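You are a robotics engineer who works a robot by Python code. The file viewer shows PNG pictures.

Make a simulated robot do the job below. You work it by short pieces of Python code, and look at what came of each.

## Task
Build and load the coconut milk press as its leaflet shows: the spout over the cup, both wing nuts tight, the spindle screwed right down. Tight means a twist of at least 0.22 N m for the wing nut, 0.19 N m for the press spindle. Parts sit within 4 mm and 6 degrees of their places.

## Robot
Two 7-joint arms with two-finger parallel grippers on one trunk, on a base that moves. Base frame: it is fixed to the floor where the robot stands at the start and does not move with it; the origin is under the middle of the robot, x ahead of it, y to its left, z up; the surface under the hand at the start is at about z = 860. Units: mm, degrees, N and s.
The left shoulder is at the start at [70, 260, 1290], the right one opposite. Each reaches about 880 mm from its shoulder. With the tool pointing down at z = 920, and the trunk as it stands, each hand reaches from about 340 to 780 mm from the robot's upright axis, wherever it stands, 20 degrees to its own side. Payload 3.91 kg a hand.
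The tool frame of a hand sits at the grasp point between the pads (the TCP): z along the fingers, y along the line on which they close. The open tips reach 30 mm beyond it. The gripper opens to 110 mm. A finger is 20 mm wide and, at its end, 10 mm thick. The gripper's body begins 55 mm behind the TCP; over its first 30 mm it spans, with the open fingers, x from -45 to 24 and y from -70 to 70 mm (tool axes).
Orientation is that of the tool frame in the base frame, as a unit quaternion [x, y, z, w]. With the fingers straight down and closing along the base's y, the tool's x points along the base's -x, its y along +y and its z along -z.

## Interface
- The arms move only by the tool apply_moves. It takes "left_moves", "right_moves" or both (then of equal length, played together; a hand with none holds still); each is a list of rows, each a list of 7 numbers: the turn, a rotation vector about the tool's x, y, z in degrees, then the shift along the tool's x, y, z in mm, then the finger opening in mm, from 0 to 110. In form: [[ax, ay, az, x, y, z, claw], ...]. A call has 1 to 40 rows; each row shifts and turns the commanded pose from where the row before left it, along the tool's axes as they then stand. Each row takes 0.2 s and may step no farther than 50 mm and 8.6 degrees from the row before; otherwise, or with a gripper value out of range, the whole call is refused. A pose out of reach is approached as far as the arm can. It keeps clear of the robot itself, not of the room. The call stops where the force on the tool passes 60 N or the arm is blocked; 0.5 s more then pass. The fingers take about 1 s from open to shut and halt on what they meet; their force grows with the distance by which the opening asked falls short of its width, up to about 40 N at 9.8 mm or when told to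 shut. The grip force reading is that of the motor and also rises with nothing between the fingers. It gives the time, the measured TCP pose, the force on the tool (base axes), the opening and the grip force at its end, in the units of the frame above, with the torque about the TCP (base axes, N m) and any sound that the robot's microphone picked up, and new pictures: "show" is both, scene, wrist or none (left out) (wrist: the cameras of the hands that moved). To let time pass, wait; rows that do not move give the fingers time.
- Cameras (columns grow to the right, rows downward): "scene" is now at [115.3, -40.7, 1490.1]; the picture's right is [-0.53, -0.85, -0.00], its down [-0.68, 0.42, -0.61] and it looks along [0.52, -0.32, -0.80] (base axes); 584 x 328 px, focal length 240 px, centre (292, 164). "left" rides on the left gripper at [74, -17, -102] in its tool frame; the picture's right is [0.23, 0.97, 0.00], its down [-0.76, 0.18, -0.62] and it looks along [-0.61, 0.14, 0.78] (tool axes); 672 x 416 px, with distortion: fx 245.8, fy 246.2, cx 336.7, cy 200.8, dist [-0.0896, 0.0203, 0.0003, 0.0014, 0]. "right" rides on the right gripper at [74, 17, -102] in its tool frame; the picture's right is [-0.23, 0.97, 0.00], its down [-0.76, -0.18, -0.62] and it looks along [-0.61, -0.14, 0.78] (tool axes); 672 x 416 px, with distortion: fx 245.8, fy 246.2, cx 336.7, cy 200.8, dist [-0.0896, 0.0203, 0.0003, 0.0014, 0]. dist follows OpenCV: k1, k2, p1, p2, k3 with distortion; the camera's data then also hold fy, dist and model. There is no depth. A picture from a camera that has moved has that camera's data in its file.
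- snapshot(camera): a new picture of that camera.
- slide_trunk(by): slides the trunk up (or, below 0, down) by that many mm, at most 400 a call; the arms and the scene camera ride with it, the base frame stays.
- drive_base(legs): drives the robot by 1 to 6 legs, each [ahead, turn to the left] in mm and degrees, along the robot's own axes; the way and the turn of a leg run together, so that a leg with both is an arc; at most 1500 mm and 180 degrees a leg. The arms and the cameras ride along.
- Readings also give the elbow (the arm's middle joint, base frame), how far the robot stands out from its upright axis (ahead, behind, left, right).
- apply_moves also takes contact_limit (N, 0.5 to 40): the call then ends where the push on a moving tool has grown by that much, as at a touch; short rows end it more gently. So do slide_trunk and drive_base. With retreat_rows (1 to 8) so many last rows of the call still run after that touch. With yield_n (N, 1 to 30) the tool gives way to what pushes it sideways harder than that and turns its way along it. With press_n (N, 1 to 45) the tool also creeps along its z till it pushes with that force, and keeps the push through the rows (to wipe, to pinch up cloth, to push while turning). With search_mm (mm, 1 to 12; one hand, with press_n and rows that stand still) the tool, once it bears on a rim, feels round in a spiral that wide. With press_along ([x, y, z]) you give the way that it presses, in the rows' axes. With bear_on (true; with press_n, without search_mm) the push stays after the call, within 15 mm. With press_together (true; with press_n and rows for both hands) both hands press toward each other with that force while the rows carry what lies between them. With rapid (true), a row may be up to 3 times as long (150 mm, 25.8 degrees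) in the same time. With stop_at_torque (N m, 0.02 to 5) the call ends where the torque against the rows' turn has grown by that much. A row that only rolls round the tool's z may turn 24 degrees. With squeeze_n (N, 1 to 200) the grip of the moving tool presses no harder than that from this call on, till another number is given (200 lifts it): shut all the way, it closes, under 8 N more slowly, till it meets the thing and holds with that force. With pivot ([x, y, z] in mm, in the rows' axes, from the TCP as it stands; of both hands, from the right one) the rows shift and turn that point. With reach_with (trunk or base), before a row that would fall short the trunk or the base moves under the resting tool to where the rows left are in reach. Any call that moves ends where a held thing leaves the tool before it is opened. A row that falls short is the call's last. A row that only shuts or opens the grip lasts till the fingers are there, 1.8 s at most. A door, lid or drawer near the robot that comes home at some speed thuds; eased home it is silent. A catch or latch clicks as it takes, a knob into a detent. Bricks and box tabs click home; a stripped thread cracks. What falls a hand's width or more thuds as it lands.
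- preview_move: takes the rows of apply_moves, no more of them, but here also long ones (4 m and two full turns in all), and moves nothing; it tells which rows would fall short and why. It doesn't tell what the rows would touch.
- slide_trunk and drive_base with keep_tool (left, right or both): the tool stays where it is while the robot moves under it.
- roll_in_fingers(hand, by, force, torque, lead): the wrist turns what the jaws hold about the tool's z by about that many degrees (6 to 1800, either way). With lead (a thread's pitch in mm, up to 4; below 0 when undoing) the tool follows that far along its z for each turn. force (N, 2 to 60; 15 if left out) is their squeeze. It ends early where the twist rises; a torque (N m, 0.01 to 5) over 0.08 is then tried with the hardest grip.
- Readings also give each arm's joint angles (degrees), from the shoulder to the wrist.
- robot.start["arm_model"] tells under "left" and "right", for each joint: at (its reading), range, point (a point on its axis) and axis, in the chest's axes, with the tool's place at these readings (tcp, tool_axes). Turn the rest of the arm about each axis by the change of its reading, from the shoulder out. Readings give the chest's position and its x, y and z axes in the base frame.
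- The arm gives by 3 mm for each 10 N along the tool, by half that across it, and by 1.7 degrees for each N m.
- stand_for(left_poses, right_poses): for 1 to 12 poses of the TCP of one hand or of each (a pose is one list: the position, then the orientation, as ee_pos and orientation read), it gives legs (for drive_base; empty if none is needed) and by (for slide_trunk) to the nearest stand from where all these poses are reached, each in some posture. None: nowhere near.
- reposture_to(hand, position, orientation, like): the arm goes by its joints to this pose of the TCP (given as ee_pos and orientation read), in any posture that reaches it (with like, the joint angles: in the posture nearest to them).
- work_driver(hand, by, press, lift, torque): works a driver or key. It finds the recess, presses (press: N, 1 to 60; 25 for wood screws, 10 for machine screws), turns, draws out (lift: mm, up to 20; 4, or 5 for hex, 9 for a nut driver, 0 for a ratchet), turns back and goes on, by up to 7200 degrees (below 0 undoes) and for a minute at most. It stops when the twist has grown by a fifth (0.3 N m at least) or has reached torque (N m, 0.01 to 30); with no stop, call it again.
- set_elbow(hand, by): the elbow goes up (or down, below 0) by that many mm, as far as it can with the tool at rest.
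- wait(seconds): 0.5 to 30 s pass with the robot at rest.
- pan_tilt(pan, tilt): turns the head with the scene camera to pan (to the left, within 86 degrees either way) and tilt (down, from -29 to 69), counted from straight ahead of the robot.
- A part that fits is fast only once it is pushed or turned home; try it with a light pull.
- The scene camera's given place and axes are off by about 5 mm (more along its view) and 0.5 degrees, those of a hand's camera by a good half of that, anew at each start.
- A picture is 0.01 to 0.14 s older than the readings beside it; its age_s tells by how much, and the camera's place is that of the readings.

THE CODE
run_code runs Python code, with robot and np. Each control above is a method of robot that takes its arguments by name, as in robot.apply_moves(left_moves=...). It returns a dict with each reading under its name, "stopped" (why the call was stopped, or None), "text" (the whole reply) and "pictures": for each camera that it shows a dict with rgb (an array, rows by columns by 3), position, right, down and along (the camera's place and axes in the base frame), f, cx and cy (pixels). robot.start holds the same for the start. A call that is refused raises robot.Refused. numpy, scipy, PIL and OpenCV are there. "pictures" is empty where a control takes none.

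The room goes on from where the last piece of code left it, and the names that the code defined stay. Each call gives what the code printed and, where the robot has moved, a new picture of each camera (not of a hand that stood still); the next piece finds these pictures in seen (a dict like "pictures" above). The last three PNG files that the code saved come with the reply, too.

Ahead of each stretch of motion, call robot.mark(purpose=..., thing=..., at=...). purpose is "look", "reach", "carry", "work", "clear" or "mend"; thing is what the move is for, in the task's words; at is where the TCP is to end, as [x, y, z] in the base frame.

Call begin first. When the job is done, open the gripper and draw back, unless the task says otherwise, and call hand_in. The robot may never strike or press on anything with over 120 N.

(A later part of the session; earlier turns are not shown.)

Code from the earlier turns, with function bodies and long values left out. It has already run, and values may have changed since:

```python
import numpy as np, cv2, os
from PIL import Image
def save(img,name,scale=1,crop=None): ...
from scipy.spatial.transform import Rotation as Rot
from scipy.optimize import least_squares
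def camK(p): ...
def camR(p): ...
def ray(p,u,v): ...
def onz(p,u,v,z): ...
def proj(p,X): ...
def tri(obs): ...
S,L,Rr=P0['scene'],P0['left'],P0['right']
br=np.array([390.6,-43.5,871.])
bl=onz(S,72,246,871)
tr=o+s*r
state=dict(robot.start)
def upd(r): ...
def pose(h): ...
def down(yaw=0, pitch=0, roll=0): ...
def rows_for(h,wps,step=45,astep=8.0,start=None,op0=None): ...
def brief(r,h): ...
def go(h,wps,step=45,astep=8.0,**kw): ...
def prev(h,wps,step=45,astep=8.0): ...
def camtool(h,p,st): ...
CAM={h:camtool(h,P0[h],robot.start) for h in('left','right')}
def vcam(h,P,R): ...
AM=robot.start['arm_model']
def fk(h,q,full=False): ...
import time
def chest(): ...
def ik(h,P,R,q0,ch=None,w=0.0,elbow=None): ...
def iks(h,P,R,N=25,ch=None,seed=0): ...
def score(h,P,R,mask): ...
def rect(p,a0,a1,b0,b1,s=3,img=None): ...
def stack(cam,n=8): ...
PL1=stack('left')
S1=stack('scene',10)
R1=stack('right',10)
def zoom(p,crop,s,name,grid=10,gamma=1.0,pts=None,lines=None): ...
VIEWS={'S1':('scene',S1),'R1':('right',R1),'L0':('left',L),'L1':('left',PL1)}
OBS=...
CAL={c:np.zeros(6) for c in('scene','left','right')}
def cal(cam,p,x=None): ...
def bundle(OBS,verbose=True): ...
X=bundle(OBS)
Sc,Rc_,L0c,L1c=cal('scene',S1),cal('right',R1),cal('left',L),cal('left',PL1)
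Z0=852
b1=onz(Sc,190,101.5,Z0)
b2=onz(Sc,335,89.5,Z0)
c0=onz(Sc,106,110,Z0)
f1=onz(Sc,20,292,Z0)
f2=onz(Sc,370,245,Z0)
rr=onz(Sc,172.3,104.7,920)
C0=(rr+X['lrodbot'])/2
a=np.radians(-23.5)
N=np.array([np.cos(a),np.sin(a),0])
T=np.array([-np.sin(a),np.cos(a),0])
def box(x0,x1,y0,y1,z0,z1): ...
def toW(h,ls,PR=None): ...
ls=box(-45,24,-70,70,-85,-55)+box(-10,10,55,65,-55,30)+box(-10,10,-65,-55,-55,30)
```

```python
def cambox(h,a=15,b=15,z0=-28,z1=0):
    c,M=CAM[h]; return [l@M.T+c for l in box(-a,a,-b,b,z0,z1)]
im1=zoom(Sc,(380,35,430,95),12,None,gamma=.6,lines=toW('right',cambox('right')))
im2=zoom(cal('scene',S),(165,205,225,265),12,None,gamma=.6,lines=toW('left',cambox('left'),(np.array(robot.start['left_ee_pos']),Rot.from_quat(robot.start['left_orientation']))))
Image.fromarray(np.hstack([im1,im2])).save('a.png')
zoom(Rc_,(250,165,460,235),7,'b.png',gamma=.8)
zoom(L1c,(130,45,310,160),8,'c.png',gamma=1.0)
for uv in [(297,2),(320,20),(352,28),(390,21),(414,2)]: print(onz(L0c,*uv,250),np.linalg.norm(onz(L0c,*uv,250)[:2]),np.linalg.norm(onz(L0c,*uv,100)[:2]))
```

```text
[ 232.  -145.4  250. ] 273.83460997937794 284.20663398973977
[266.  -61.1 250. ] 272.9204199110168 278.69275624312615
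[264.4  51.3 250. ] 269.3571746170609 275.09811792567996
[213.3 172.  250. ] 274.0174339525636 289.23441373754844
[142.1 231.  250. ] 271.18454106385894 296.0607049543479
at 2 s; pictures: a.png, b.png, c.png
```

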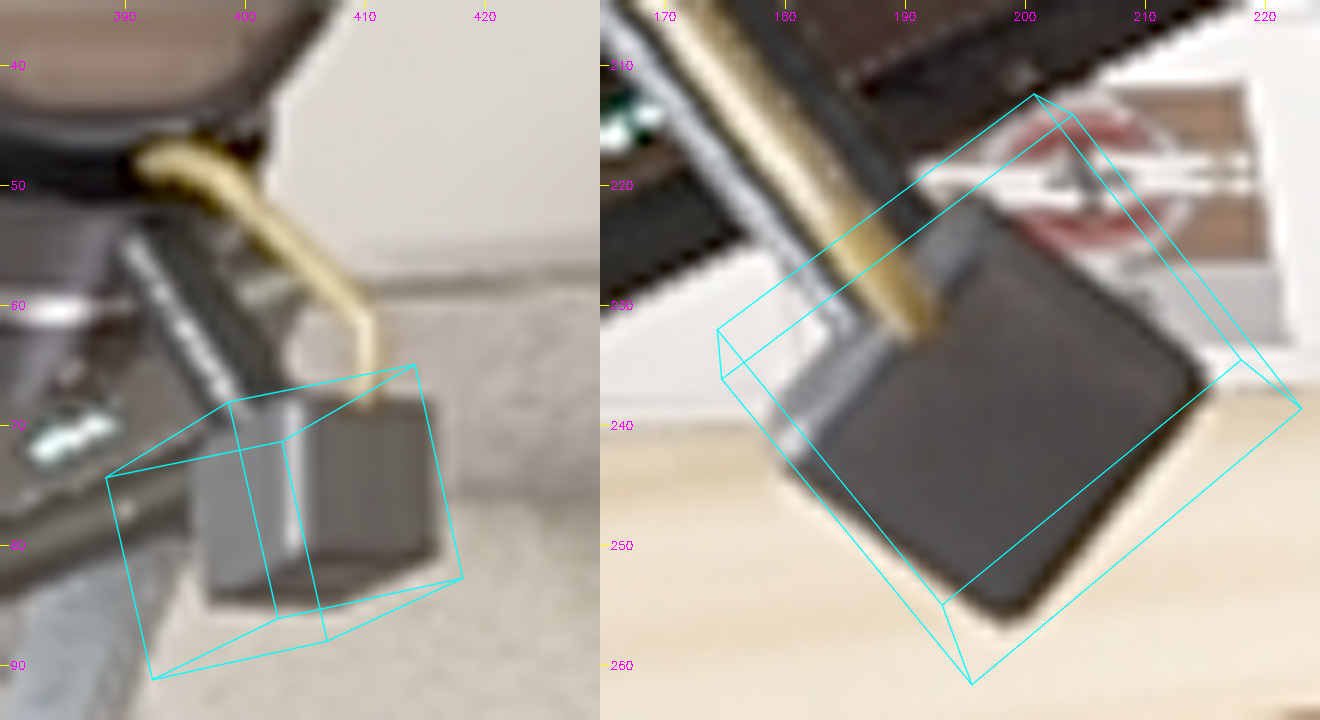

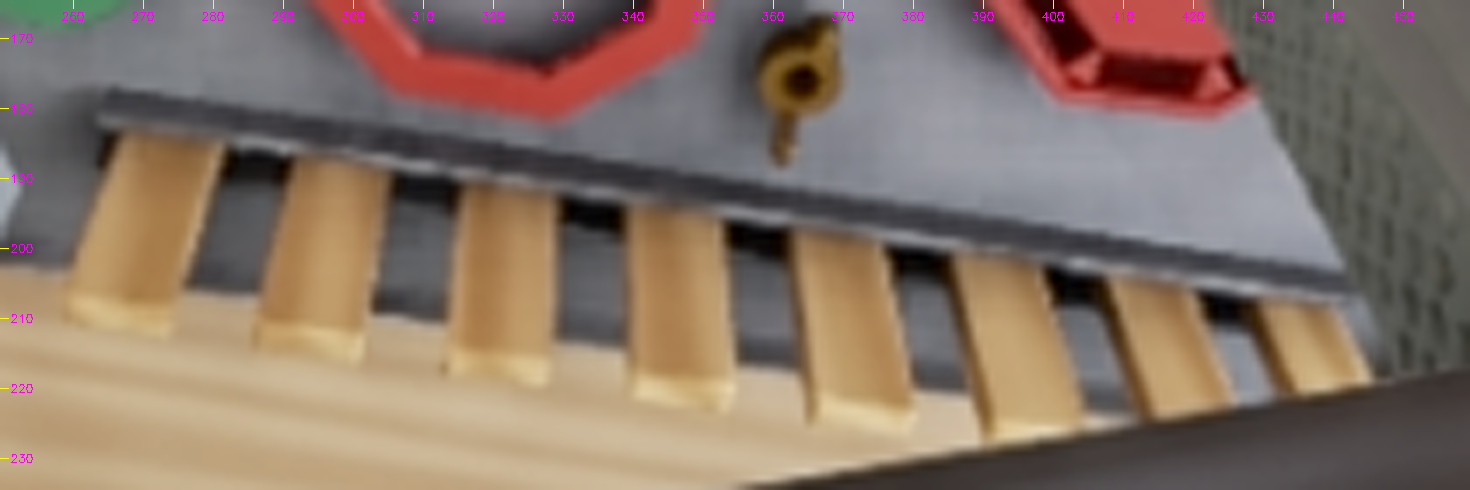

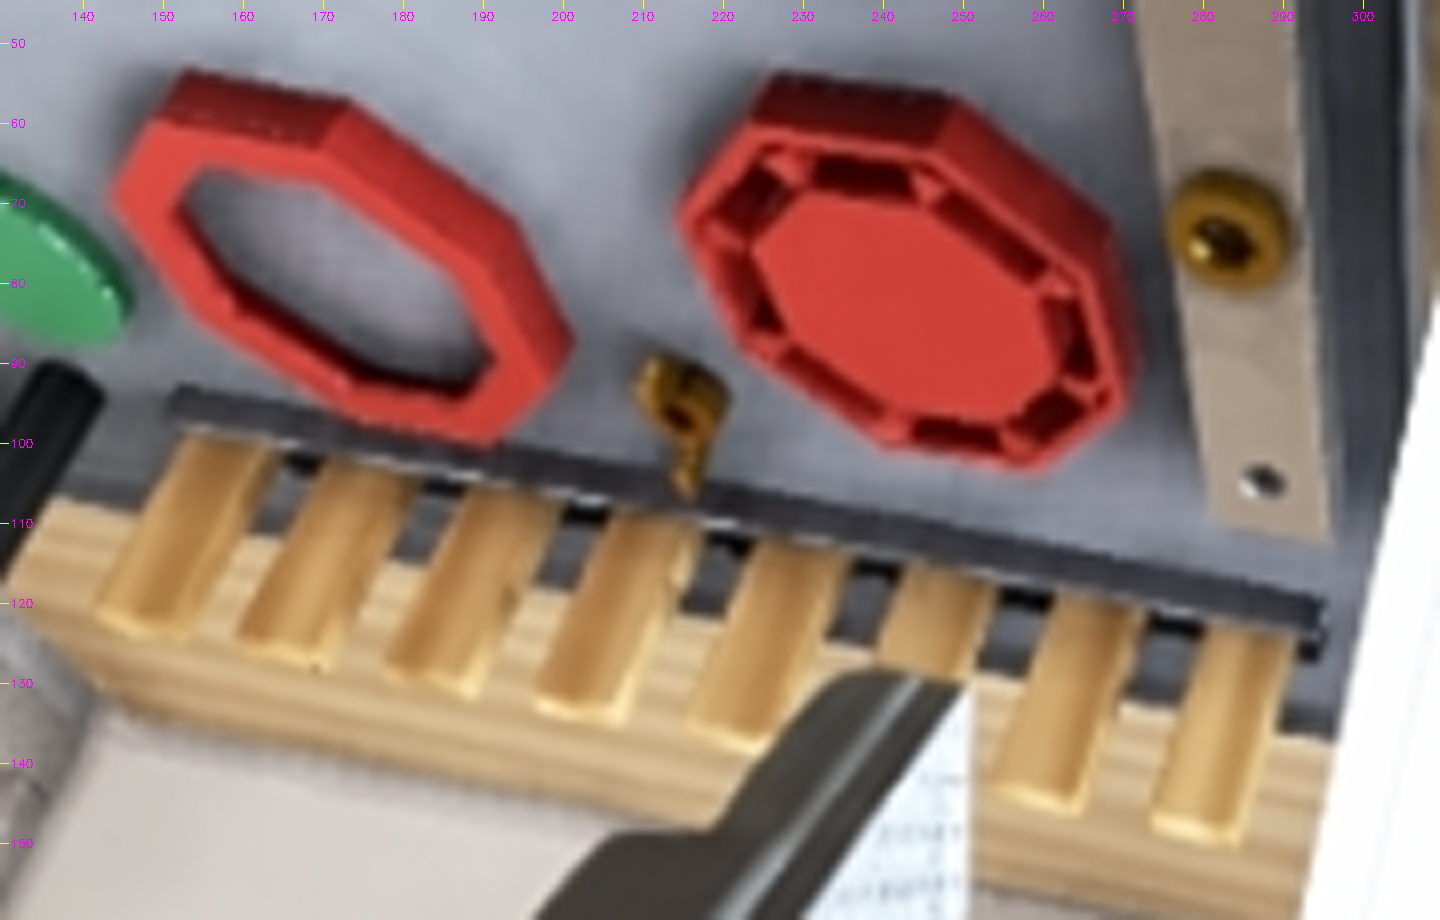

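```python
OBS.update({
's8':[('R1',266.7,209.5),('L1',147,122.7)],'s7':[('R1',294,213.3),('L1',165,126.3)],'s6':[('R1',321,217),('L1',183.5,129.5),('S1',326.3,112)],
's5':[('R1',347,220.3),('L1',202.3,133.2),('S1',313.3,113.3)],'s4':[('R1',372.7,223.7),('L1',221,137),('S1',300.3,114.5)],'s3':[('R1',397,226.5),('S1',287.3,115.7)],
's2':[('L1',259.7,144.5),('S1',274,117)],'s1':[('L1',279.2,148.3),('S1',260.5,118)],
'ringa':[('R1',315.5,124.5),('L1',149.3,59.3)],'ringb':[('R1',341,129),('L1',169.8,63.5)],'ringh':[('R1',293.5,138),('L1',143.3,69)],
'ringe':[('R1',329,182),('L1',191,100.5)],'ringd':[('R1',349,171),('L1',201.5,88.5)],
'fla':[('R1',417.3,124),('L1',224.5,61.8)],'flh':[('R1',394.5,138),('L1',214.3,71.5)],'flg':[('R1',388.7,161.3),('L1',221,86)],'flf':[('R1',401,179.3),('L1',239,100)],'fle':[('R1',423,181.7),('L1',259.5,104.3)],
})
X=bundle(OBS)
```

```text
scene [1.02, -0.41, -1.91, -0.05, 0.27, -0.23]
left [-1.56, -1.68, -8.11, 0.04, 0.08, 0.23]
right [0.46, 1.72, -2.96, -0.07, -0.09, 0.12]
lrodtop [1006.6  117.5 1097.9] [[0.0, -0.1], [0.0, -0.0]]
lrodbot [1006.9  117.   921.2] [[0.0, 0.2], [-0.0, 0.2]]
tfr [860.1 -38.3 920.4] [[-0.0, -0.0], [0.0, -0.0]]
tfl [953.3 168.8 916.4] [[0.0, 0.2], [-0.0, 0.1]]
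tbl [1083.7  114.6  917.1] [[-0.0, -0.3], [0.0, -0.2]]
barh1 [ 466.6 -167.4  877.2] [[-0.3, -0.0], [-0.2, -0.4], [0.0, 0.3]]
barh2 [ 625.  -236.2  876.4] [[0.1, 0.1], [0.0, 0.1]]
barc1 [ 442.5 -173.7  876.1] [[-0.0, 0.0], [-0.1, -0.2], [-0.3, -0.3]]
barc2 [ 455.3 -143.6  876.4] [[-0.0, -0.2], [0.2, 0.1], [0.3, -0.1]]
barnut [ 546.4 -201.4  884.5] [[-0.2, 0.4], [-0.0, 0.2], [-0.2, -0.0]]
lug1 [ 428.1 -430.3  860.3] [[-0.0, -0.3], [-0.0, 0.1], [-0.3, -0.3], [0.1, 0.3]]
knob [ 440.9 -258.6  889.4] [[0.1, -0.1], [-0.0, 0.1], [-0.5, -0.4], [0.4, 0.6]]
green [ 493.1 -580.9  864.1] [[-0.2, 0.5], [-0.0, 0.2], [-0.2, -0.0]]
wn1 [ 582.8 -404.2  865.7] [[-0.2, -0.0], [-0.1, -0.4], [0.1, 0.5], [0.0, -0.1]]
wn2 [ 528.4 -685.9  867. ] [[0.3, -0.1], [0.0, -0.3], [0.2, 0.3]]
sl1top [ 487.4 -670.9  984.8] [[-0.1, -0.1], [0.1, 0.2], [-0.1, -0.3]]
sl2top [ 542.5 -633.6  985. ] [[0.2, 0.4], [0.1, 0.3]]
spin [ 395.2 -604.9  924.6] [[-0.1, -0.4], [-0.2, -0.6], [0.3, 0.2]]
ringa [ 465.4 -462.1  875. ] [[-0.0, -0.1], [0.1, 0.1]]
ringb [ 482.8 -424.8  874.6] [[0.1, 0.3], [-0.2, -0.3]]
ringh [ 479.5 -503.1  874.6] [[0.1, 0.2], [-0.1, -0.2]]
white1 [ 366.  -186.5  876.4] [[0.1, 0.5], [-0.1, 0.2]]
panv1 [ 405.2 -402.4  879.2] [[-0.0, -0.3], [1.0, -0.1], [-0.5, 0.0]]
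panv2 [ 403.6 -455.7  877.3] [[0.2, 0.4], [0.1, 0.2], [0.1, -1.0]]
spoutc [ 355.6 -328.2  863. ] [[-0.0, -0.1], [0.1, 0.1], [0.1, -0.2]]
cuptop [ 319.3 -581.4  913.3] [[0.0, -0.0], [0.0, 0.0]]
s8 [ 564.8 -571.7  936.9] [[0.0, 0.0], [-0.0, -0.0]]
s7 [ 582.9 -529.4  937.4] [[0.0, 0.1], [-0.0, -0.1]]
s6 [ 601.6 -487.4  936.9] [[-0.0, -0.1], [0.0, 0.1], [0.1, 0.0]]
s5 [ 620.4 -445.9  936.2] [[0.1, 0.1], [0.0, -0.2], [0.1, -0.1]]
s4 [ 638.1 -403.7  936.9] [[0.1, 0.1], [-0.0, -0.2], [0.1, -0.1]]
s3 [ 656.6 -362.4  935.2] [[0.0, 0.1], [0.1, 0.2]]
s2 [ 674.6 -319.6  937. ] [[-0.1, -0.1], [-0.2, -0.2]]
s1 [ 694.  -278.5  936.3] [[-0.0, -0.0], [-0.0, -0.0]]
ringe [ 575.8 -468.   875.9] [[0.1, 0.3], [-0.1, -0.3]]
ringd [ 565.5 -428.9  863.3] [[-0.2, -1.3], [0.3, 1.9]]
fla [ 504.2 -305.2  872.8] [[0.3, 1.6], [-0.3, -1.4]]
flh [ 518.8 -343.2  873.5] [[0.2, 0.9], [-0.3, -0.9]]
flg [ 556.  -357.5  874.9] [[-0.2, -0.7], [0.2, 0.8]]
flf [ 595.5 -340.   878.8] [[-0.2, -0.7], [0.2, 0.8]]
fle [ 613.5 -299.9  876.8] [[0.1, 0.2], [-0.1, -0.3]]
at 2 s; pictures: none, as the robot has not moved
```

```python
for uv in [(268,2),(330,52),(400,105)]: 
    p=onz(L0c,*uv,0); print('plinth',round(p@T),round(p@N))
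robot.mark(purpose='look',thing='room to the left of the robot',at=state['left_ee_pos'])
r=upd(robot.pan_tilt(pan=80,tilt=30)); S2=r['pictures']['scene']
zoom(S2,(0,0,584,328),2.4,'a.png',grid=40)
zoom(L0c,(230,0,672,416),3,'b.png',grid=40)
```

```text
plinth -170 352
plinth 148 355
plinth 572 336
at 4 s; pictures: scene, a.png, b.png
```

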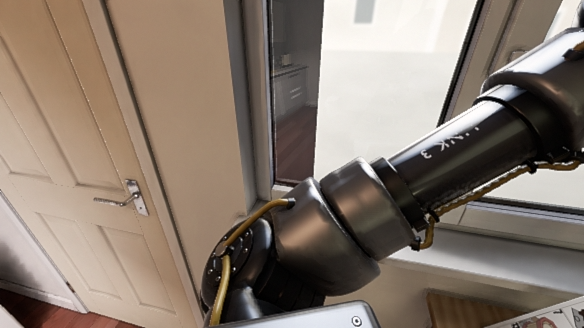

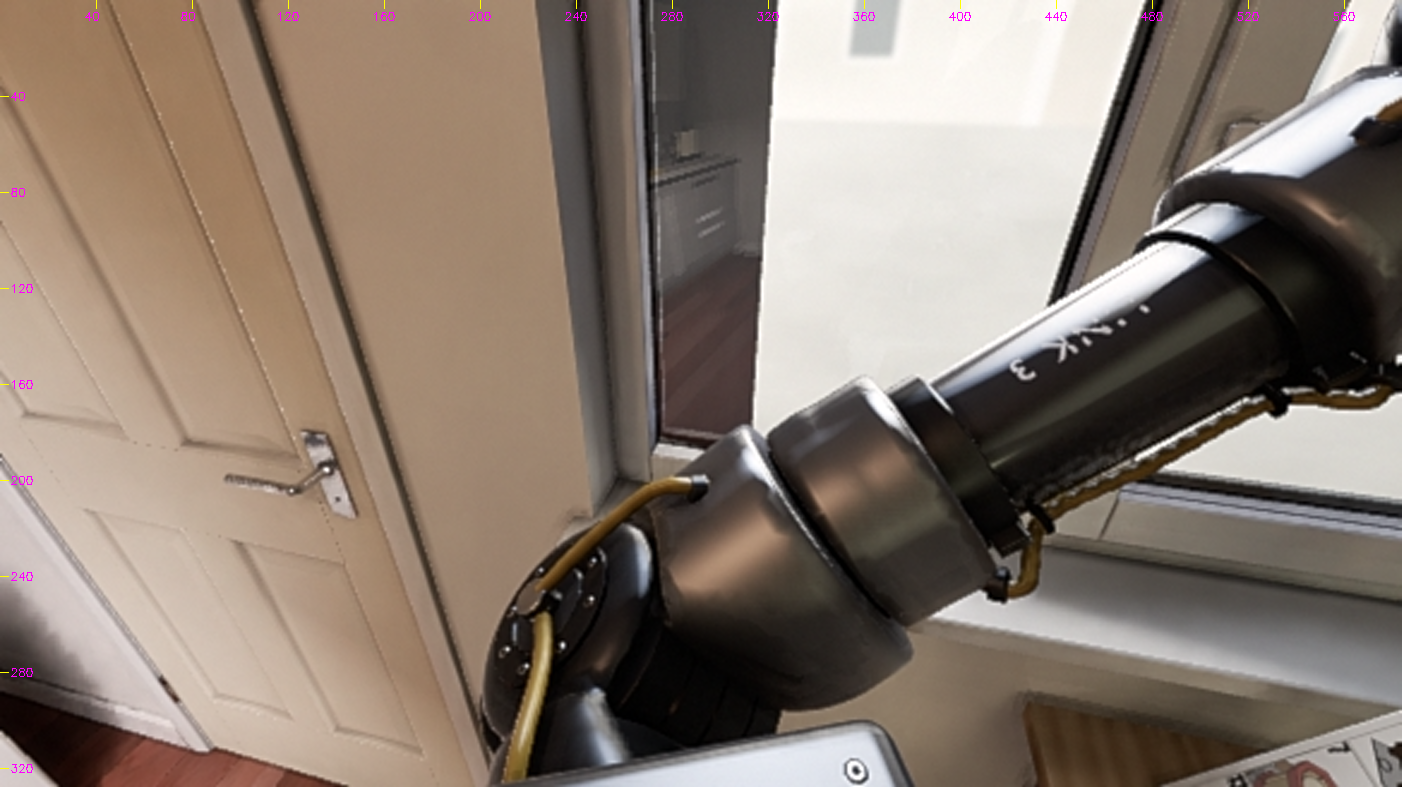

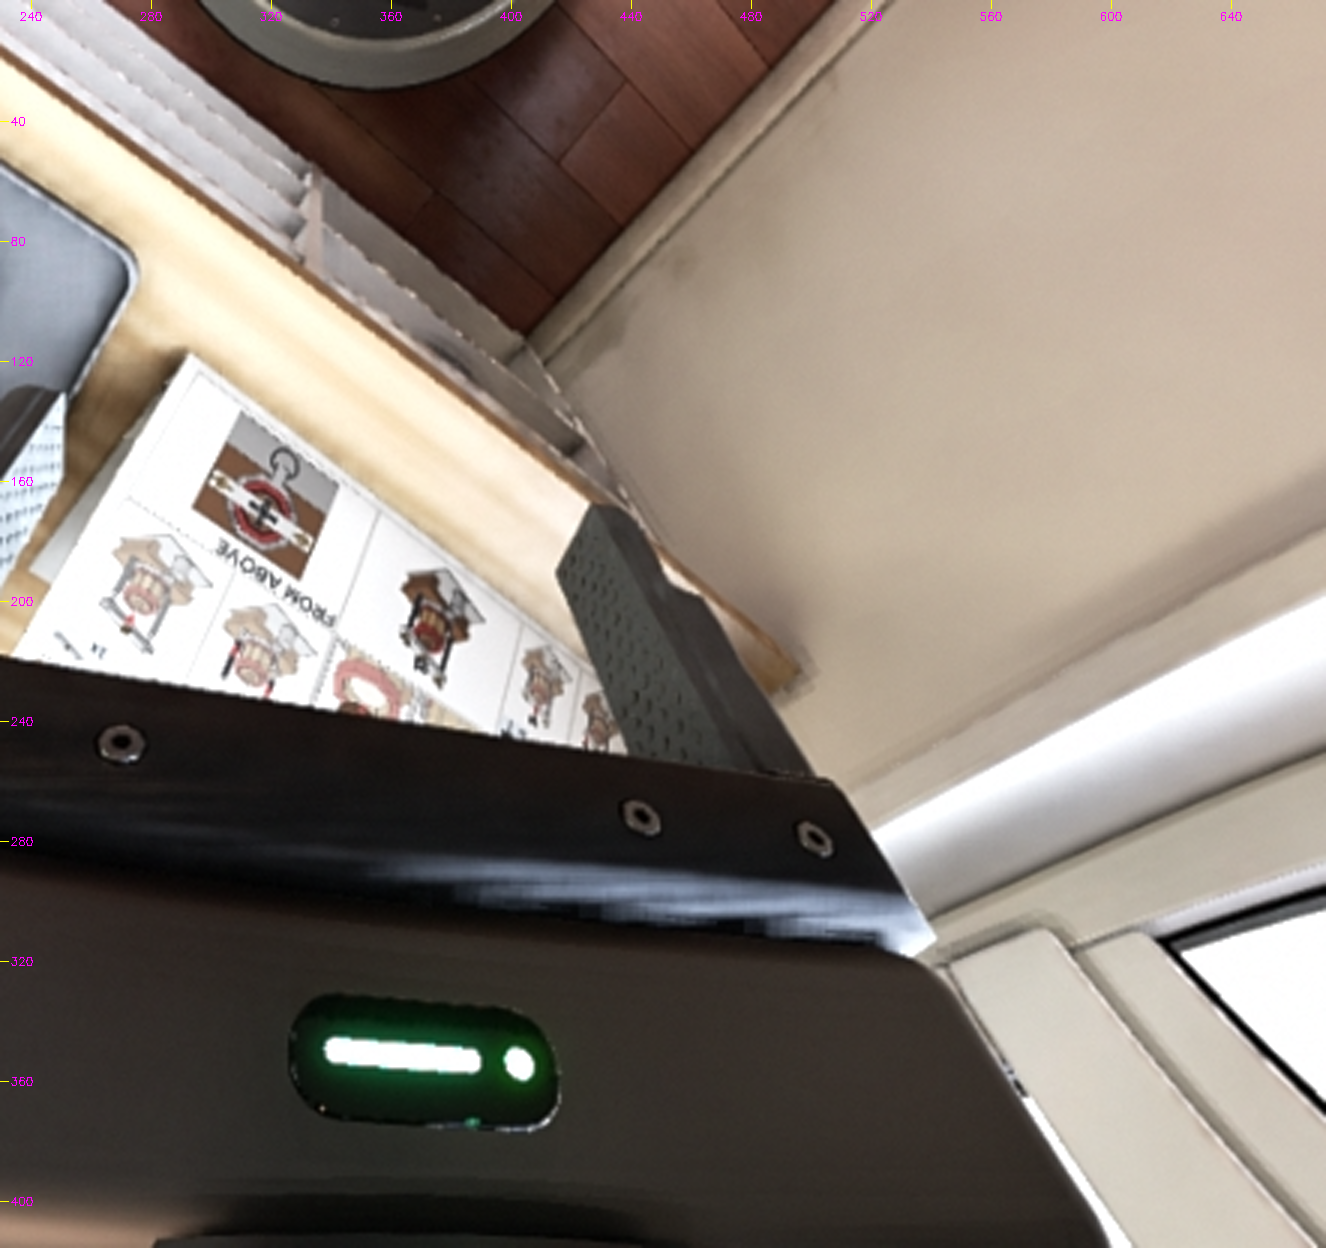

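```python
def rotm(a,th):
    c,s=np.cos(th),np.sin(th); x,y,z=a; C=1-c
    return np.array([[c+x*x*C,x*y*C-z*s,x*z*C+y*s],[y*x*C+z*s,c+y*y*C,y*z*C-x*s],[z*x*C-y*s,z*y*C+x*s,c+z*z*C]])
AX={h:[np.array(a)/np.linalg.norm(a) for a in AM[h]['axis']] for h in AM}; PT={h:np.array(AM[h]['point'],float) for h in AM}
def fk(h,q,full=False):
    m=AM[h]; Rm=np.eye(3); tv=np.zeros(3); pts=[];axs=[]
    for i in range(7):
        a=AX[h][i]; p=PT[h][i]
        pts.append(Rm@p+tv);axs.append(Rm@a)
        Ri=rotm(a,np.radians(q[i]-m['at'][i])); tv=tv+Rm@(p-Ri@p); Rm=Rm@Ri
    P=Rm@np.array(m['tcp'])+tv; M=Rm@np.array(m['tool_axes']).T
    return (P,M,np.array(pts),np.array(axs)) if full else (P,M)
def jac(h,q):
    P,M,pts,axs=fk(h,q,True); return P,M,pts,np.vstack([np.cross(axs,P-pts).T,200*axs.T])
def dls(h,q,Pl,Ml,it=30,W=None):
    q=np.array(q,float)
    for i in range(it):
        P,M,pts,J=jac(h,q); e=np.r_[Pl-P,200*Rot.from_matrix(Ml@M.T).as_rotvec()]
        if np.linalg.norm(e)<0.05: break
        d=J.T@np.linalg.solve(J@J.T+25*np.eye(6),e); d*=min(1,0.3/np.abs(d).max()); q+=np.degrees(d)
    return q,np.linalg.norm(e)
def marg(h,q):
    rg=np.array(AM[h]['range'],float); m=np.minimum(q-rg[:,0],rg[:,1]-q); return m.min(),int(m.argmin())+1
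def TN(t_,n_,z): return T*t_+N*n_+np.array([0,0,z])
def tn(p): return np.array([p@T,p@N,p[2]])
HN=-23.5
def chestat(t0,n0,psi,z=1289.3): return TN(t0,n0,z),Rot.from_euler('z',HN+psi,degrees=True).as_matrix()
def swivel(h,P,R,ch,q0,steps=40,ds=0.12):
    cp,cR=ch; Pl=cR.T@(P-cp); Ml=cR.T@R.as_matrix(); q,e=dls(h,q0,Pl,Ml,100)
    if e>1: return []
    out=[]
    for sg in(-1,1):
        qq=q.copy(); pv=None; o=[]
        for i in range(steps):
            _,_,pts,J=jac(h,qq); nv=np.linalg.svd(J)[2][-1]
            if pv is None: nv*=sg*np.sign(nv[4]+1e-9)
            elif nv@pv<0: nv=-nv
            pv=nv; o.append((qq.copy(),tn(cR@pts[3]+cp))); qq,e=dls(h,qq+np.degrees(nv*ds),Pl,Ml)
        out=o[::-1] if sg<0 else out+o[1:]
    return out
q0=[-30,110,20,60,-60,20,120]
for z in(1290,1370):
  ch=chestat(170,30,90,z)
  for nme,P,R in [('floor',TN(422,879,955),down(HN))]:
    print(z,nme)
    for q,el in swivel('right',P,R,ch,q0)[::4]: print('  ',np.round(q),np.round(el),marg('right',q))
```

```text
1290 floor
   [-148.  124.   49.  -34.  -28.   96.  173.] [ 346.  591. 1084.] (np.float64(-81.7415392969342), 1)
   [-141.  123.   44.  -27.  -47.   93.  156.] [ 362.  596. 1102.] (np.float64(-75.36709048395272), 1)
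   [-132.  121.   42.  -18.  -62.   85.  140.] [ 384.  603. 1131.] (np.float64(-65.74099923825494), 1)
   [-121.  118.   48.   -8.  -72.   69.  129.] [ 401.  612. 1171.] (np.float64(-54.739603223611084), 1)
   [-112.  114.   61.    0.  -76.   49.  123.] [ 400.  624. 1208.] (np.float64(-46.17351685280353), 1)
   [-108.  109.   76.    8.  -79.   30.  121.] [ 380.  639. 1237.] (np.float64(-41.79220799114157), 1)
   [-105.  102.   80.   23.  -76.   22.  128.] [ 343.  654. 1256.] (np.float64(-39.212225620434765), 1)
   [-93. 100.  61.  33. -70.  27. 137.] [ 328.  659. 1270.] (np.float64(-27.29699671198088), 1)
   [-79.  99.  40.  39. -64.  31. 144.] [ 322.  661. 1282.] (np.float64(-13.190103469298819), 1)
   [-65. 100.  20.  44. -57.  35. 151.] [ 319.  661. 1294.] (np.float64(0.6521457718629051), 1)
   [-54. 102.  -0.  49. -47.  39. 160.] [ 319.  661. 1310.] (np.float64(11.707303593114005), 7)
   [-48. 105. -17.  54. -32.  42. 173.] [ 326.  658. 1327.] (np.float64(-0.6337684108548558), 7)
   [-49. 109. -29.  57. -13.  44. 187.] [ 340.  653. 1340.] (np.float64(-15.170381043762063), 7)
   [-55. 112. -38.  58.   7.  45. 202.] [ 357.  647. 1342.] (np.float64(-30.286863039629452), 7)
   [-63. 115. -44.  55.  27.  43. 217.] [ 373.  643. 1332.] (np.float64(-45.490479014041284), 7)
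   [-73. 116. -49.  49.  46.  39. 233.] [ 383.  641. 1312.] (np.float64(-60.691169313205876), 7)
   [-84. 116. -54.  41.  62.  32. 248.] [ 383.  642. 1286.] (np.float64(-75.72361906667655), 7)
   [-95. 114. -57.  28.  74.  24. 262.] [ 368.  646. 1262.] (np.float64(-90.3805270608969), 7)
   [-105.  109.  -49.   12.   79.   24.  273.] [ 332.  655. 1244.] (np.float64(-100.799041785555), 7)
   [-115.  106.  -28.    5.   78.   37.  273.] [ 309.  658. 1228.] (np.float64(-101.28784132307749), 7)
1370 floor
   [-158.  121.   60.  -21.   30.   81.  225.] [ 307.  599. 1159.] (np.float64(-92.38059660876468), 1)
   [-156.  125.   61.  -26.   10.   84.  207.] [ 322.  585. 1146.] (np.float64(-90.27785964536497), 1)
   [-153.  126.   58.  -26.  -10.   84.  189.] [ 338.  580. 1146.] (np.float64(-86.5016410548478), 1)
   [-147.  126.   56.  -21.  -29.   81.  171.] [ 358.  582. 1158.] (np.float64(-80.81675270576665), 1)
   [-139.  123.   57.  -13.  -45.   73.  154.] [ 379.  591. 1185.] (np.float64(-72.87382459024406), 1)
   [-130.  119.   63.   -1.  -56.   59.  142.] [ 389.  608. 1226.] (np.float64(-64.24426151221954), 1)
   [-124.  111.   73.   14.  -59.   42.  139.] [ 372.  631. 1269.] (np.float64(-58.42386550295393), 1)
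   [-118.  105.   65.   29.  -51.   38.  150.] [ 345.  648. 1300.] (np.float64(-51.62652499293493), 1)
   [-107.  103.   47.   37.  -41.   40.  161.] [ 338.  653. 1318.] (np.float64(-40.91793836501843), 1)
   [-96. 103.  27.  42. -29.  42. 172.] [ 338.  655. 1332.] (np.float64(-30.2695690502224), 1)
   [-89. 105.  10.  46. -15.  44. 184.] [ 343.  654. 1342.] (np.float64(-22.5824456001733), 1)
   [-87. 108.  -5.  47.   2.  44. 199.] [ 353.  652. 1346.] (np.float64(-27.154088170171036), 7)
   [-91. 110. -15.  45.  21.  43. 215.] [ 363.  648. 1338.] (np.float64(-43.22916620986527), 7)
   [-99. 112. -20.  38.  39.  41. 232.] [ 364.  645. 1320.] (np.float64(-59.62191364055576), 7)
   [-112.  112.  -20.   27.   54.   38.  247.] [ 351.  645. 1295.] (np.float64(-75.04542669168399), 7)
   [-127.  110.   -6.   14.   59.   42.  255.] [ 324.  646. 1269.] (np.float64(-83.11541894066809), 7)
   [-140.  110.   14.    5.   59.   51.  255.] [ 305.  643. 1246.] (np.float64(-83.06466179607403), 7)
   [-151.  112.   35.   -4.   55.   62.  251.] [ 295.  634. 1219.] (np.float64(-84.94877869107617), 1)
   [-157.  117.   52.  -13.   46.   73.  241.] [ 295.  618. 1187.] (np.float64(-91.45270903804715), 1)
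   [-158.  121.   60.  -21.   30.   81.  225.] [ 307.  599. 1159.] (np.float64(-92.37906425444845), 1)
at 4 s; pictures: none, as the robot has not moved
```

```python
def sols(h,P,R,ch,n=250,seed=0):
    cp,cR=ch; Pl=cR.T@(P-cp); Ml=cR.T@R.as_matrix(); rg=np.array(AM[h]['range'],float); rng=np.random.default_rng(seed); out=[]
    Sh=PT[h][1]
    for i in range(n):
        q,e=dls(h,rng.uniform(rg[:,0],rg[:,1]),Pl,Ml,25)
        if e>0.5: continue
        q=(q+180)%360-180
        m,j=marg(h,q)
        if m<0 or q[3]<14: continue
        pts=fk(h,q,True)[2]; ax=pts[5]-Sh; ax/=np.linalg.norm(ax); ev=pts[3]-Sh; side=np.cross(ax,[0,0,1.]); side/=np.linalg.norm(side); upv=np.cross(side,ax)
        sw=np.degrees(np.arctan2(ev@upv,ev@side))  # 0 = to the right of the arm, 90 = up
        out.append((sw,q,m,j,tn(cR@pts[3]+cp)))
    return sorted(out,key=lambda x:x[0])
def showsols(h,P,R,ch,n=200,bin=20):
    b={}
    for s in sols(h,P,R,ch,n):
        k=(int(np.floor(s[0]/bin)),s[1][1]>90)
        if k not in b or s[2]>b[k][2]: b[k]=s
    for k in sorted(b): s=b[k]; print('   sw %4d'%s[0],np.round(s[1]).astype(int),'m %d j%d'%(s[2],s[3]),np.round(s[4]).astype(int))
t0=time.time()
for ch,nm in((chestat(170,30,90,1290),'psi90'),(chestat(250,30,70,1290),'psi70')):
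  for nme,P,R in [('floor',TN(422,879,955),down(HN)),('diag45',TN(450,907,1015),down(HN-45)),('s4',TN(-115,747,945),down(HN+90))]:
    print(nm,nme); showsols('right',P,R,ch)
print(time.time()-t0)
```

```text
psi90 floor
   sw -120 [  37   56   37   30   73 -100  -46] m 11 j5 [ 375  616 1149]
   sw -114 [  34   56   37   32   71 -102  -43] m 12 j6 [ 371  614 1142]
   sw  -96 [  25   54   42   43   58 -108  -29] m 7 j6 [ 349  607 1113]
   sw  -64 [  24   60   75   32  -71 -102   78] m 12 j6 [ 315  632 1143]
   sw  -59 [  24   61   74   30  -73 -100   80] m 11 j5 [ 312  635 1149]
   sw  -37 [ 23  65  66  23 -76 -92  86] m 7 j5 [ 304  645 1172]
   sw   -4 [ 25  70  52  16 -78 -78  91] m 5 j5 [ 303  653 1200]
   sw   69 [  91   81 -126   35  -68   28  139] m 15 j5 [ 326  659 1274]
   sw   72 [-53 102  -2  49 -46  39 161] m 10 j7 [ 320  661 1312]
   sw   99 [ 117   66  136   55   25   43 -144] m 10 j3 [ 372  643 1333]
   sw   91 [ -54  112  -37   58    4   45 -160] m 11 j1 [ 355  648 1342]
   sw  111 [  97   64  127   41   61   33 -113] m 20 j3 [ 383  642 1288]
   sw  100 [ -64  115  -44   55   28   43 -142] m 2 j1 [ 374  643 1331]
   sw  172 [ 55  60  48  14  79 -74 -58] m 5 j5 [ 392  628 1210]
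psi90 diag45
   sw -140 [ 54  61  27  20  57 -96  14] m 18 j4 [ 392  629 1213]
   sw -138 [ 53  61  27  20  57 -97  14] m 18 j6 [ 391  629 1212]
   sw -115 [  46   61   30   28   52 -102   19] m 12 j6 [ 382  627 1189]
   sw  -82 [  34   60   63   38  -37 -107   95] m 8 j6 [ 344  631 1160]
   sw  -61 [  37   65   60   27  -53 -101  109] m 13 j6 [ 332  645 1192]
   sw  -41 [ 39  68  55  21 -57 -97 114] m 18 j6 [ 327  651 1211]
   sw  -31 [ 41  70  52  18 -57 -95 115] m 15 j4 [ 325  653 1220]
   sw   79 [107  70 139  28  51  57 -72] m 8 j3 [ 352  653 1300]
   sw   92 [119  67 137  42  30  56 -92] m 10 j3 [ 365  646 1334]
   sw   88 [ -53  112  -29   46  -12   57 -125] m 13 j1 [ 359  646 1346]
psi90 s4
   sw  -90 [ -30   33  137   70   -1 -114 -127] m 0 j6 [  66  514 1037]
   sw  -91 [ 151  146  -40   70   -8 -114 -122] m 0 j2 [  70  517 1038]
   sw   28 [ 98 147 -98  48 -83  -2  -8] m 0 j2 [ -56  523 1244]
   sw   59 [  80  143 -129   63  -51   26   17] m 4 j2 [ -47  537 1321]
   sw   67 [  75  141 -136   66  -40   31   25] m 6 j2 [ -36  546 1340]
   sw  131 [ 82 111 128  58  65  18  98] m 19 j5 [  82  635 1293]
   sw  140 [ 95 110 103  54  74   9 105] m 9 j5 [  86  637 1269]
psi70 floor
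   sw -145 [ 60  40  20  23  80 -91 -54] m 4 j5 [ 383  624 1174]
   sw -112 [  51   41   12   33   73 -104  -44] m 10 j5 [ 363  619 1139]
   sw  -82 [  45   42   53   42  -63 -109   70] m 6 j6 [ 323  621 1116]
   sw  -68 [  48   46   49   33  -73 -104   81] m 10 j6 [ 312  636 1139]
   sw  -54 [ 49  49  43  28 -77 -99  86] m 6 j5 [ 305  644 1155]
   sw  -36 [ 51  52  34  23 -79 -92  90] m 4 j5 [ 299  652 1172]
   sw   64 [  92   61 -127   39  -67   27  143] m 16 j5 [ 312  668 1280]
   sw   84 [ 81  56 -96  18 -81  11 122] m 2 j5 [ 343  657 1250]
   sw  114 [  94   42  128   43   62   31 -112] m 19 j3 [ 384  644 1290]
psi70 diag45
   sw -134 [ 66  43   9  22  59 -98  13] m 16 j6 [ 386  633 1207]
   sw -119 [  63   43    9   27   56 -102   17] m 12 j6 [ 379  632 1192]
   sw  -98 [  55   43   13   38   43 -107   30] m 7 j6 [ 361  629 1160]
   sw  -61 [  59   49   35   27  -56 -102  113] m 12 j6 [ 327  651 1191]
   sw  -51 [  61   50   32   24  -58 -100  116] m 15 j6 [ 323  655 1202]
   sw   78 [ 98  49 146  27  56  55 -67] m 1 j3 [ 346  658 1298]
psi70 s4
   sw   37 [  91  128 -110   61  -72    9    5] m 11 j5 [ -79  522 1276]
   sw   48 [  82  127 -116   65  -62   17   12] m 20 j2 [ -74  529 1304]
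   sw   64 [  67  123 -124   71  -41   27   26] m 22 j3 [ -54  548 1346]
   sw   92 [  40  114 -136   75    5   33   56] m 10 j3 [  10  597 1377]
   sw  103 [  29  109 -140   74   22   31   67] m 7 j3 [  36  617 1369]
   sw  134 [146  86  64  65  64  15  95] m 19 j5 [  86  651 1298]
   sw  131 [ -21   95 -127   65   62   17   93] m 20 j3 [  84  650 1305]
   sw  141 [ 88  86 112  62  72  10 100] m 12 j5 [  92  653 1279]
17.961898803710938
at 4 s; pictures: none, as the robot has not moved
```

```python
def bestq(h,P,R,ch,seeds,it=60):
    cp,cR=ch; Pl=cR.T@(np.array(P)-cp); Ml=cR.T@R.as_matrix(); rg=np.array(AM[h]['range'],float).copy(); rg[3,0]=14; best=(-99,None,0)
    for q in seeds:
        q,e=dls(h,q,Pl,Ml,60)
        if e>1: continue
        for i in range(it):
            m=np.minimum(q-rg[:,0],rg[:,1]-q)
            if e<.5 and m.min()>best[0]: best=(m.min(),q.copy(),int(m.argmin())+1)
            g=np.exp(-(m-m.min())/4)*np.sign(rg.mean(1)-q)
            nv=np.linalg.svd(jac(h,q)[3])[2][-1]; s=nv@g
            q,e=dls(h,q+nv*np.sign(s)*(4 if i<40 else 1),Pl,Ml,6)
    return best
def table(h,ch,poses,seeds):
    for nme,P,R in poses:
        m,q,j=bestq(h,P,R,ch,seeds)
        print('  %-8s'%nme,'m %d j%d'%(m,j),None if q is None else np.round(q).astype(int),None if q is None else np.round(tn(ch[1]@fk(h,q,True)[2][3]+ch[0])).astype(int))
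def posesfor(s):
    return [('cup',TN(426,771,905),down(HN)),('pan',TN(422+44*s,835,960),down(HN+45*s,15)),('floor',TN(422,879,955),down(HN)),('back',TN(422,918,1015),down(HN,15)),
     ('bl',TN(450,907,1015),down(HN+(135 if s>0 else -45))),('br',TN(394,907,1015),down(HN+(45 if s>0 else -135))),('ring',TN(422,879,1030),down(HN)),('rodL',TN(508,882,1100),down(HN+60*s)),('rodLhi',TN(508,882,1230),down(HN+60*s)),('bar',TN(422,879,1130),down(HN+90*s)),
     ('s1e',TN(22,747,945),down(HN,15)),('s4f',TN(-115,747,945),down(HN+90*s)),('s4e',TN(-115,747,945),down(HN,15)),('floorT',TN(-75,645,890),down(HN)),('ringT',TN(-227,650,890),down(HN)),('white1',TN(-25,410,895),down(HN+45*s))]
t0=time.time()
sr=[[91,81,-126,45,-68,28,100],[-40,115,0,55,-55,30,100],[80,135,-129,63,-51,26,60]]
sl=[[91,100,-126,45,-68,28,-100],[-30,125,0,55,-55,30,-100],[110,60,-129,63,-51,26,-100]]
for lab,h,ch,s,sd in(('A170','right',chestat(170,35,90),1,sr),('A250','right',chestat(250,35,90),1,sr),('B290','left',chestat(290,35,-90),-1,sl)):
    print(lab); table(h,ch,posesfor(s),sd)
print(time.time()-t0)
```

```text
A170
  cup      m 11 j7 [-49  81  33  76 -72  -2 160] [ 227  672 1244]
  pan      m 44 j7 [  9 101 -49  80 -40   9 128] [ 252  671 1342]
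  floor    m 15 j5 [  96   82 -129   39  -68   26  141] [ 316  667 1278]
  back     m 21 j5 [ -9  98 -20  55 -62  10 150] [ 275  671 1329]
  bl       m 15 j1 [-50 112 -30  48 -13  55  54] [ 358  650 1352]
  br       m 34 j1 [-32 108 -36  52 -32  49 125] [ 313  661 1360]
  ring     m 20 j7 [-27 104 -15  51 -63  36 151] [ 304  664 1351]
  rodL     m 23 j1 [-43 122 -33  51 -19  61 130] [ 385  625 1408]
  rodLhi   m 19 j2 [-43 127 -33  34 -44  80 107] [ 405  606 1431]
  bar      m 29 j5 [-18 117 -35  56 -54  50  69] [ 312  640 1431]
  s1e      m 10 j3 [  57  136 -136  102   -9    0  144] [  11  572 1412]
  s4f      m 6 j2 [  73  140 -139   69  -35   31   29] [ -33  552 1349]
  s4e      m 1 j2 [  68  146 -145   82  -11   16  128] [ -50  524 1377]
  floorT   m 0 j2 [  72  146 -146   94  -23   11  126] [ -59  519 1359]
  ringT    m -4 j2 [  84  151 -151   59  -32   33  103] [ -85  491 1295]
  white1   m -17 j3 [  70  165 -165  130  -10  -20   68] [-112  403 1383]
A250
  cup      m 13 j7 [ 100  107 -121   85  -68   -1  158] [ 237  664 1259]
  pan      m 39 j2 [ 56 107 -91  86 -43   5 119] [ 252  666 1335]
  floor    m 25 j5 [ 34  97 -73  55 -59  26 147] [ 318  674 1308]
  back     m 23 j5 [ 45 104 -74  64 -60   8 148] [ 283  670 1339]
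  bl       m 39 j4 [-22 107 -43  54 -35  47  31] [ 374  663 1363]
  br       m 41 j5 [  4 105 -63  56 -43  43 111] [ 329  667 1365]
  ring     m 22 j7 [ 18 105 -58  61 -61  32 149] [ 313  667 1366]
  rodL     m 31 j2 [-22 115 -33  56 -50  49 102] [ 398  645 1414]
  rodLhi   m 22 j2 [-26 125 -38  43 -61  69  89] [ 430  616 1460]
  bar      m 28 j2 [  4 118 -55  64 -54  46  64] [ 327  641 1446]
  s1e      m 4 j3 [  64  142 -142   92   -9    9  134] [  52  542 1395]
  s4f      m 9 j3 [  93  137 -137   26  -64   39  -11] [  59  569 1254]
  s4e      m -1 j2 [  76  149 -147   65  -15   28  118] [   8  506 1338]
  floorT   m -2 j3 [  77  150 -150   79  -25   22  116] [   3  499 1337]
  ringT    m -28 j3 [ 101  147 -176   18  -21   61  103] [  17  505 1197]
  white1   m -20 j3 [  69  168 -168  117   -7   -6   62] [ -34  383 1394]
B290
  cup      m 4 j7 [ -48   91 -102   77   61    7 -168] [ 240  674 1280]
  pan      m -31 j7 [ -56   93 -104   70   77   -5 -204] [ 234  675 1289]
  floor    m -11 j3 [  52  109 -159   56   21   44 -184] [ 327  657 1335]
  back     m -3 j3 [  32  111 -150   62   34   27 -175] [ 306  655 1376]
  bl       m -35 j3 [  69  111 -183   33   45   57 -208] [ 359  648 1310]
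  br       m 25 j3 [  64  113 -122   40  -55   47  -15] [ 336  655 1327]
  ring     m -2 j7 [  33  112 -149   59   35   46 -174] [ 312  651 1383]
  rodL     m 15 j3 [  57  121 -131   37  -46   64   56] [ 378  632 1369]
  rodLhi   m 17 j3 [  38  126 -129   36  -27   80   71] [ 362  615 1437]
  bar      m 22 j2 [  46  125 -104   50  -61   50   26] [ 362  624 1417]
  s1e      m 18 j7 [ -44  127  -40  104   -7   -2 -153] [  56  610 1425]
  s4f      m 17 j5 [ 100   73 -127   65  -66   14   83] [  87  651 1293]
  s4e      m 9 j1 [ -56  124   -6   84  -31   10 -155] [  27  609 1381]
  floorT   m 7 j1 [ -58  118   -1   97  -27    9 -153] [  53  629 1356]
  ringT    m 7 j3 [  94   52 -139   60  -48   23 -164] [ -28  583 1281]
  white1   m 11 j4 [  95   59 -134  133  -57  -24 -160] [   6  609 1285]
23.75901460647583
at 4 s; pictures: none, as the robot has not moved
```

```python
t0=time.time()
sl=[[91,100,-126,45,-68,28,100],[-30,125,0,55,-55,30,100],[110,60,-129,63,-51,26,100]]
for lab,h,ch,s,sd in(('B290','left',chestat(290,35,-90),-1,sl),('B200/-70','left',chestat(200,35,-70),-1,sl),('A270/70','right',chestat(270,35,70),1,sr+[[110,60,-129,63,-51,26,100]])):
    print(lab); table(h,ch,posesfor(s),sd)
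print(time.time()-t0)
```

```text
B290
  cup      m 15 j2 [  74  131 -131   82  -37   17  135] [ 449  595 1336]
  pan      m 17 j2 [  60  129 -129   82  -13   23  102] [ 423  603 1382]
  floor    m 20 j3 [  86  117 -127   39  -63   32  109] [ 372  643 1283]
  back     m 21 j2 [  62  125 -120   62  -32   27  135] [ 400  620 1368]
  bl       m 8 j3 [  67  114 -138   37  -39   57   82] [ 352  650 1320]
  br       m 25 j3 [  64  112 -122   40  -55   47  -15] [ 336  655 1326]
  ring     m 25 j2 [  63  121 -115   50  -58   40  118] [ 379  634 1354]
  rodL     m 15 j3 [  56  121 -131   37  -45   63   57] [ 378  631 1370]
  rodLhi   m 17 j3 [  39  126 -129   36  -29   81   70] [ 362  616 1435]
  bar      m 22 j2 [  46  125 -104   50  -61   51   26] [ 362  623 1417]
  s1e      m -4 j7 [ 131  103 -137   96  -84  -24  176] [ 253  669 1230]
  s4f      m 18 j5 [ 101   73 -128   65  -66   14   84] [  87  651 1295]
  s4e      m -1 j7 [ 51  75 -54  72 -84 -23 173] [ 115  655 1229]
  floorT   m -9 j7 [ 14  70 -13  86 -90 -20 181] [ 157  647 1162]
  ringT    m 4 j7 [ 67  55 -73  45 -79  -8 168] [  -7  587 1203]
  white1   m -27 j7 [-70 156  -8 133   0 -24 200] [-113  453 1380]
B200/-70
  cup      m 32 j3 [  53  112 -115   85  -31   17  139] [ 443  608 1349]
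  pan      m 35 j2 [-12 111 -93  83  30  18 127] [ 328  653 1395]
  floor    m 41 j7 [ 37 102 -96  55 -40  38 131] [ 382  647 1326]
  back     m 36 j2 [ 53 110 -92  62 -47  20 124] [ 426  619 1350]
  bl       m 36 j4 [  2 105 -92  50  -1  55 114] [ 355  653 1358]
  br       m 40 j2 [  1 106 -72  55 -29  49   8] [ 343  655 1367]
  ring     m 37 j2 [ 25 109 -82  59 -46  41 129] [ 385  636 1379]
  rodL     m 34 j2 [ 21 113 -96  48 -32  60  69] [ 389  627 1400]
  rodLhi   m 26 j2 [  9 120 -93  41 -29  77  70] [ 366  616 1452]
  bar      m 29 j2 [ 15 118 -72  58 -53  50  34] [ 371  621 1435]
  s1e      m -6 j7 [ 50  76 -56  98 -85 -25 178] [ 253  677 1228]
  s4f      m 20 j5 [  97   53 -126   67  -63   15   87] [  88  658 1303]
  s4e      m -2 j7 [ 71  57 -75  73 -85 -25 175] [ 116  662 1223]
  floorT   m -11 j7 [ 50  58 -52  88 -91 -20 183] [ 157  654 1160]
  ringT    m 3 j5 [ 73  35 -80  46 -80 -10 168] [  -5  593 1200]
  white1   m -29 j7 [-74 160  18 133 -26 -24 202] [ -68  537 1360]
A270/70
  cup      m 9 j7 [ 65  77 -83  80 -72  -2 162] [ 223  679 1245]
  pan      m 26 j5 [  99   78 -119   79  -57   -1  117] [ 221  682 1291]
  floor    m 17 j3 [  96   66 -129   47  -66   24  146] [ 301  679 1290]
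  back     m 16 j5 [ 109   71 -129   57  -67    4  148] [ 264  681 1319]
  bl       m 1 j1 [-64 130 -14  53 -10  53  56] [ 360  657 1366]
  br       m 10 j5 [ 103   63 -136   35  -74   31   89] [ 313  677 1310]
  ring     m 10 j1 [-55 120  10  60 -53  37 161] [ 300  669 1375]
  rodL     m 10 j1 [-56 137 -10  54 -27  58 125] [ 384  634 1416]
  rodLhi   m 4 j2 [-52 143 -13  39 -48  76 105] [ 404  611 1446]
  bar      m 20 j2 [-42 126  -1  59 -58  47  67] [ 304  649 1435]
  s1e      m 26 j2 [  35  120 -116  103   -3    0  145] [  30  586 1419]
  s4f      m 22 j2 [  72  125 -125   67  -45   27   20] [ -43  544 1334]
  s4e      m 16 j2 [  65  131 -131   82  -17   15  122] [ -60  513 1369]
  floorT   m 13 j3 [  72  133 -133   93  -34    9  120] [ -76  497 1342]
  ringT    m 11 j3 [  90  136 -136   52  -51   26   86] [ -89  479 1268]
  white1   m -5 j2 [  70  153 -153  129  -18  -20   65] [-117  367 1376]
21.368852138519287
at 4 s; pictures: none, as the robot has not moved
```

```python
robot.mark(purpose='look',thing='room to the right of the robot',at=state['left_ee_pos'])
r=upd(robot.pan_tilt(pan=-86,tilt=25)); S3=r['pictures']['scene']
zoom(S3,(0,0,584,328),2.4,'a.png',grid=40)
```

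```text
at 7 s; pictures: scene, a.png
```

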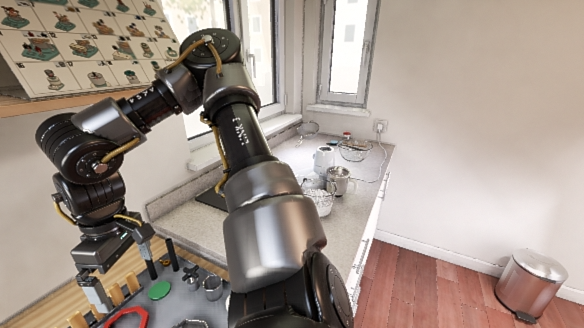

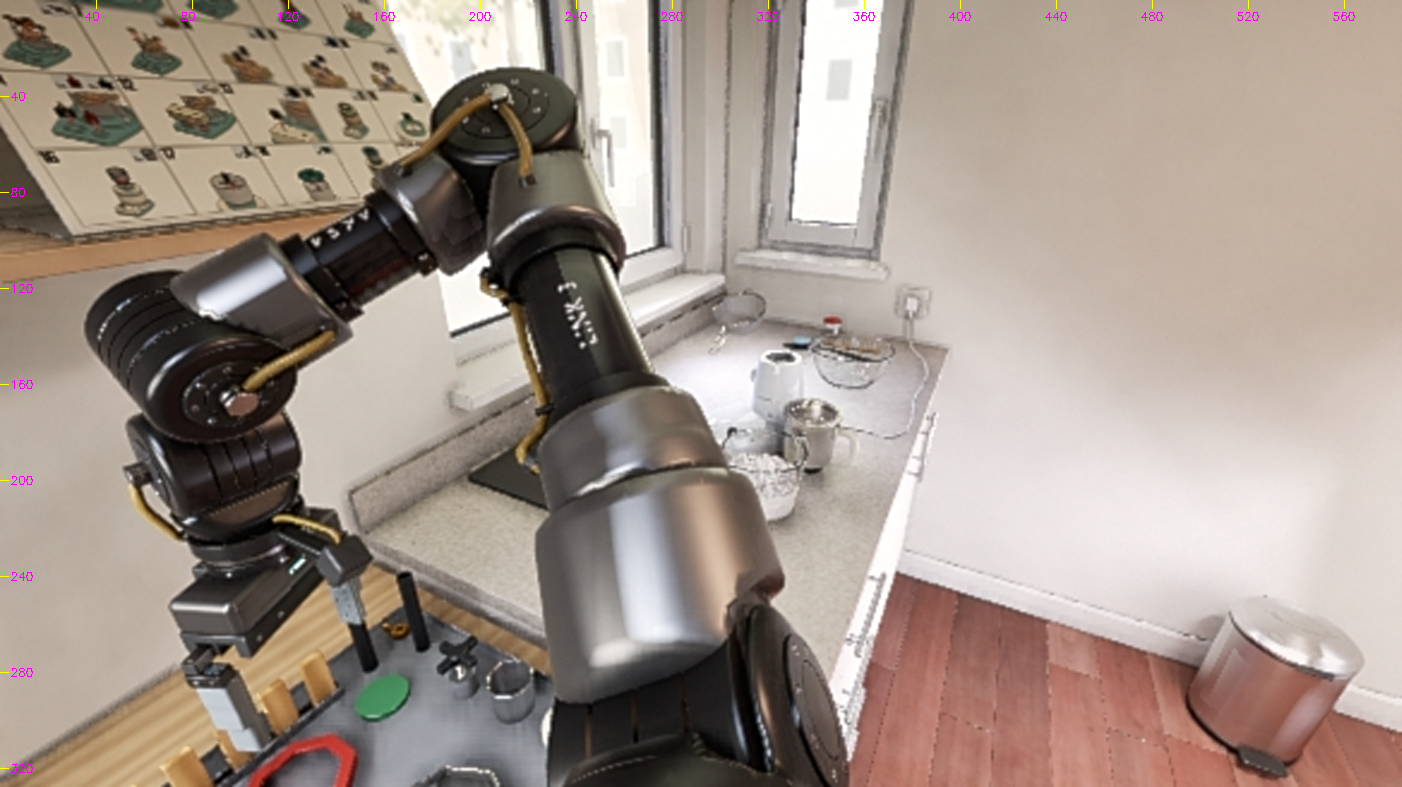

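```python
robot.mark(purpose='look',thing='shelf above the press',at=state['left_ee_pos'])
r=upd(robot.pan_tilt(pan=-15,tilt=18)); S4=stack('scene',4)
zoom(S4,(0,0,584,328),2.4,'a.png',grid=20)
zoom(stack('left',4),(0,280,200,416),5,'b.png',grid=20)
```

```text
at 9 s; pictures: scene, a.png, b.png
```

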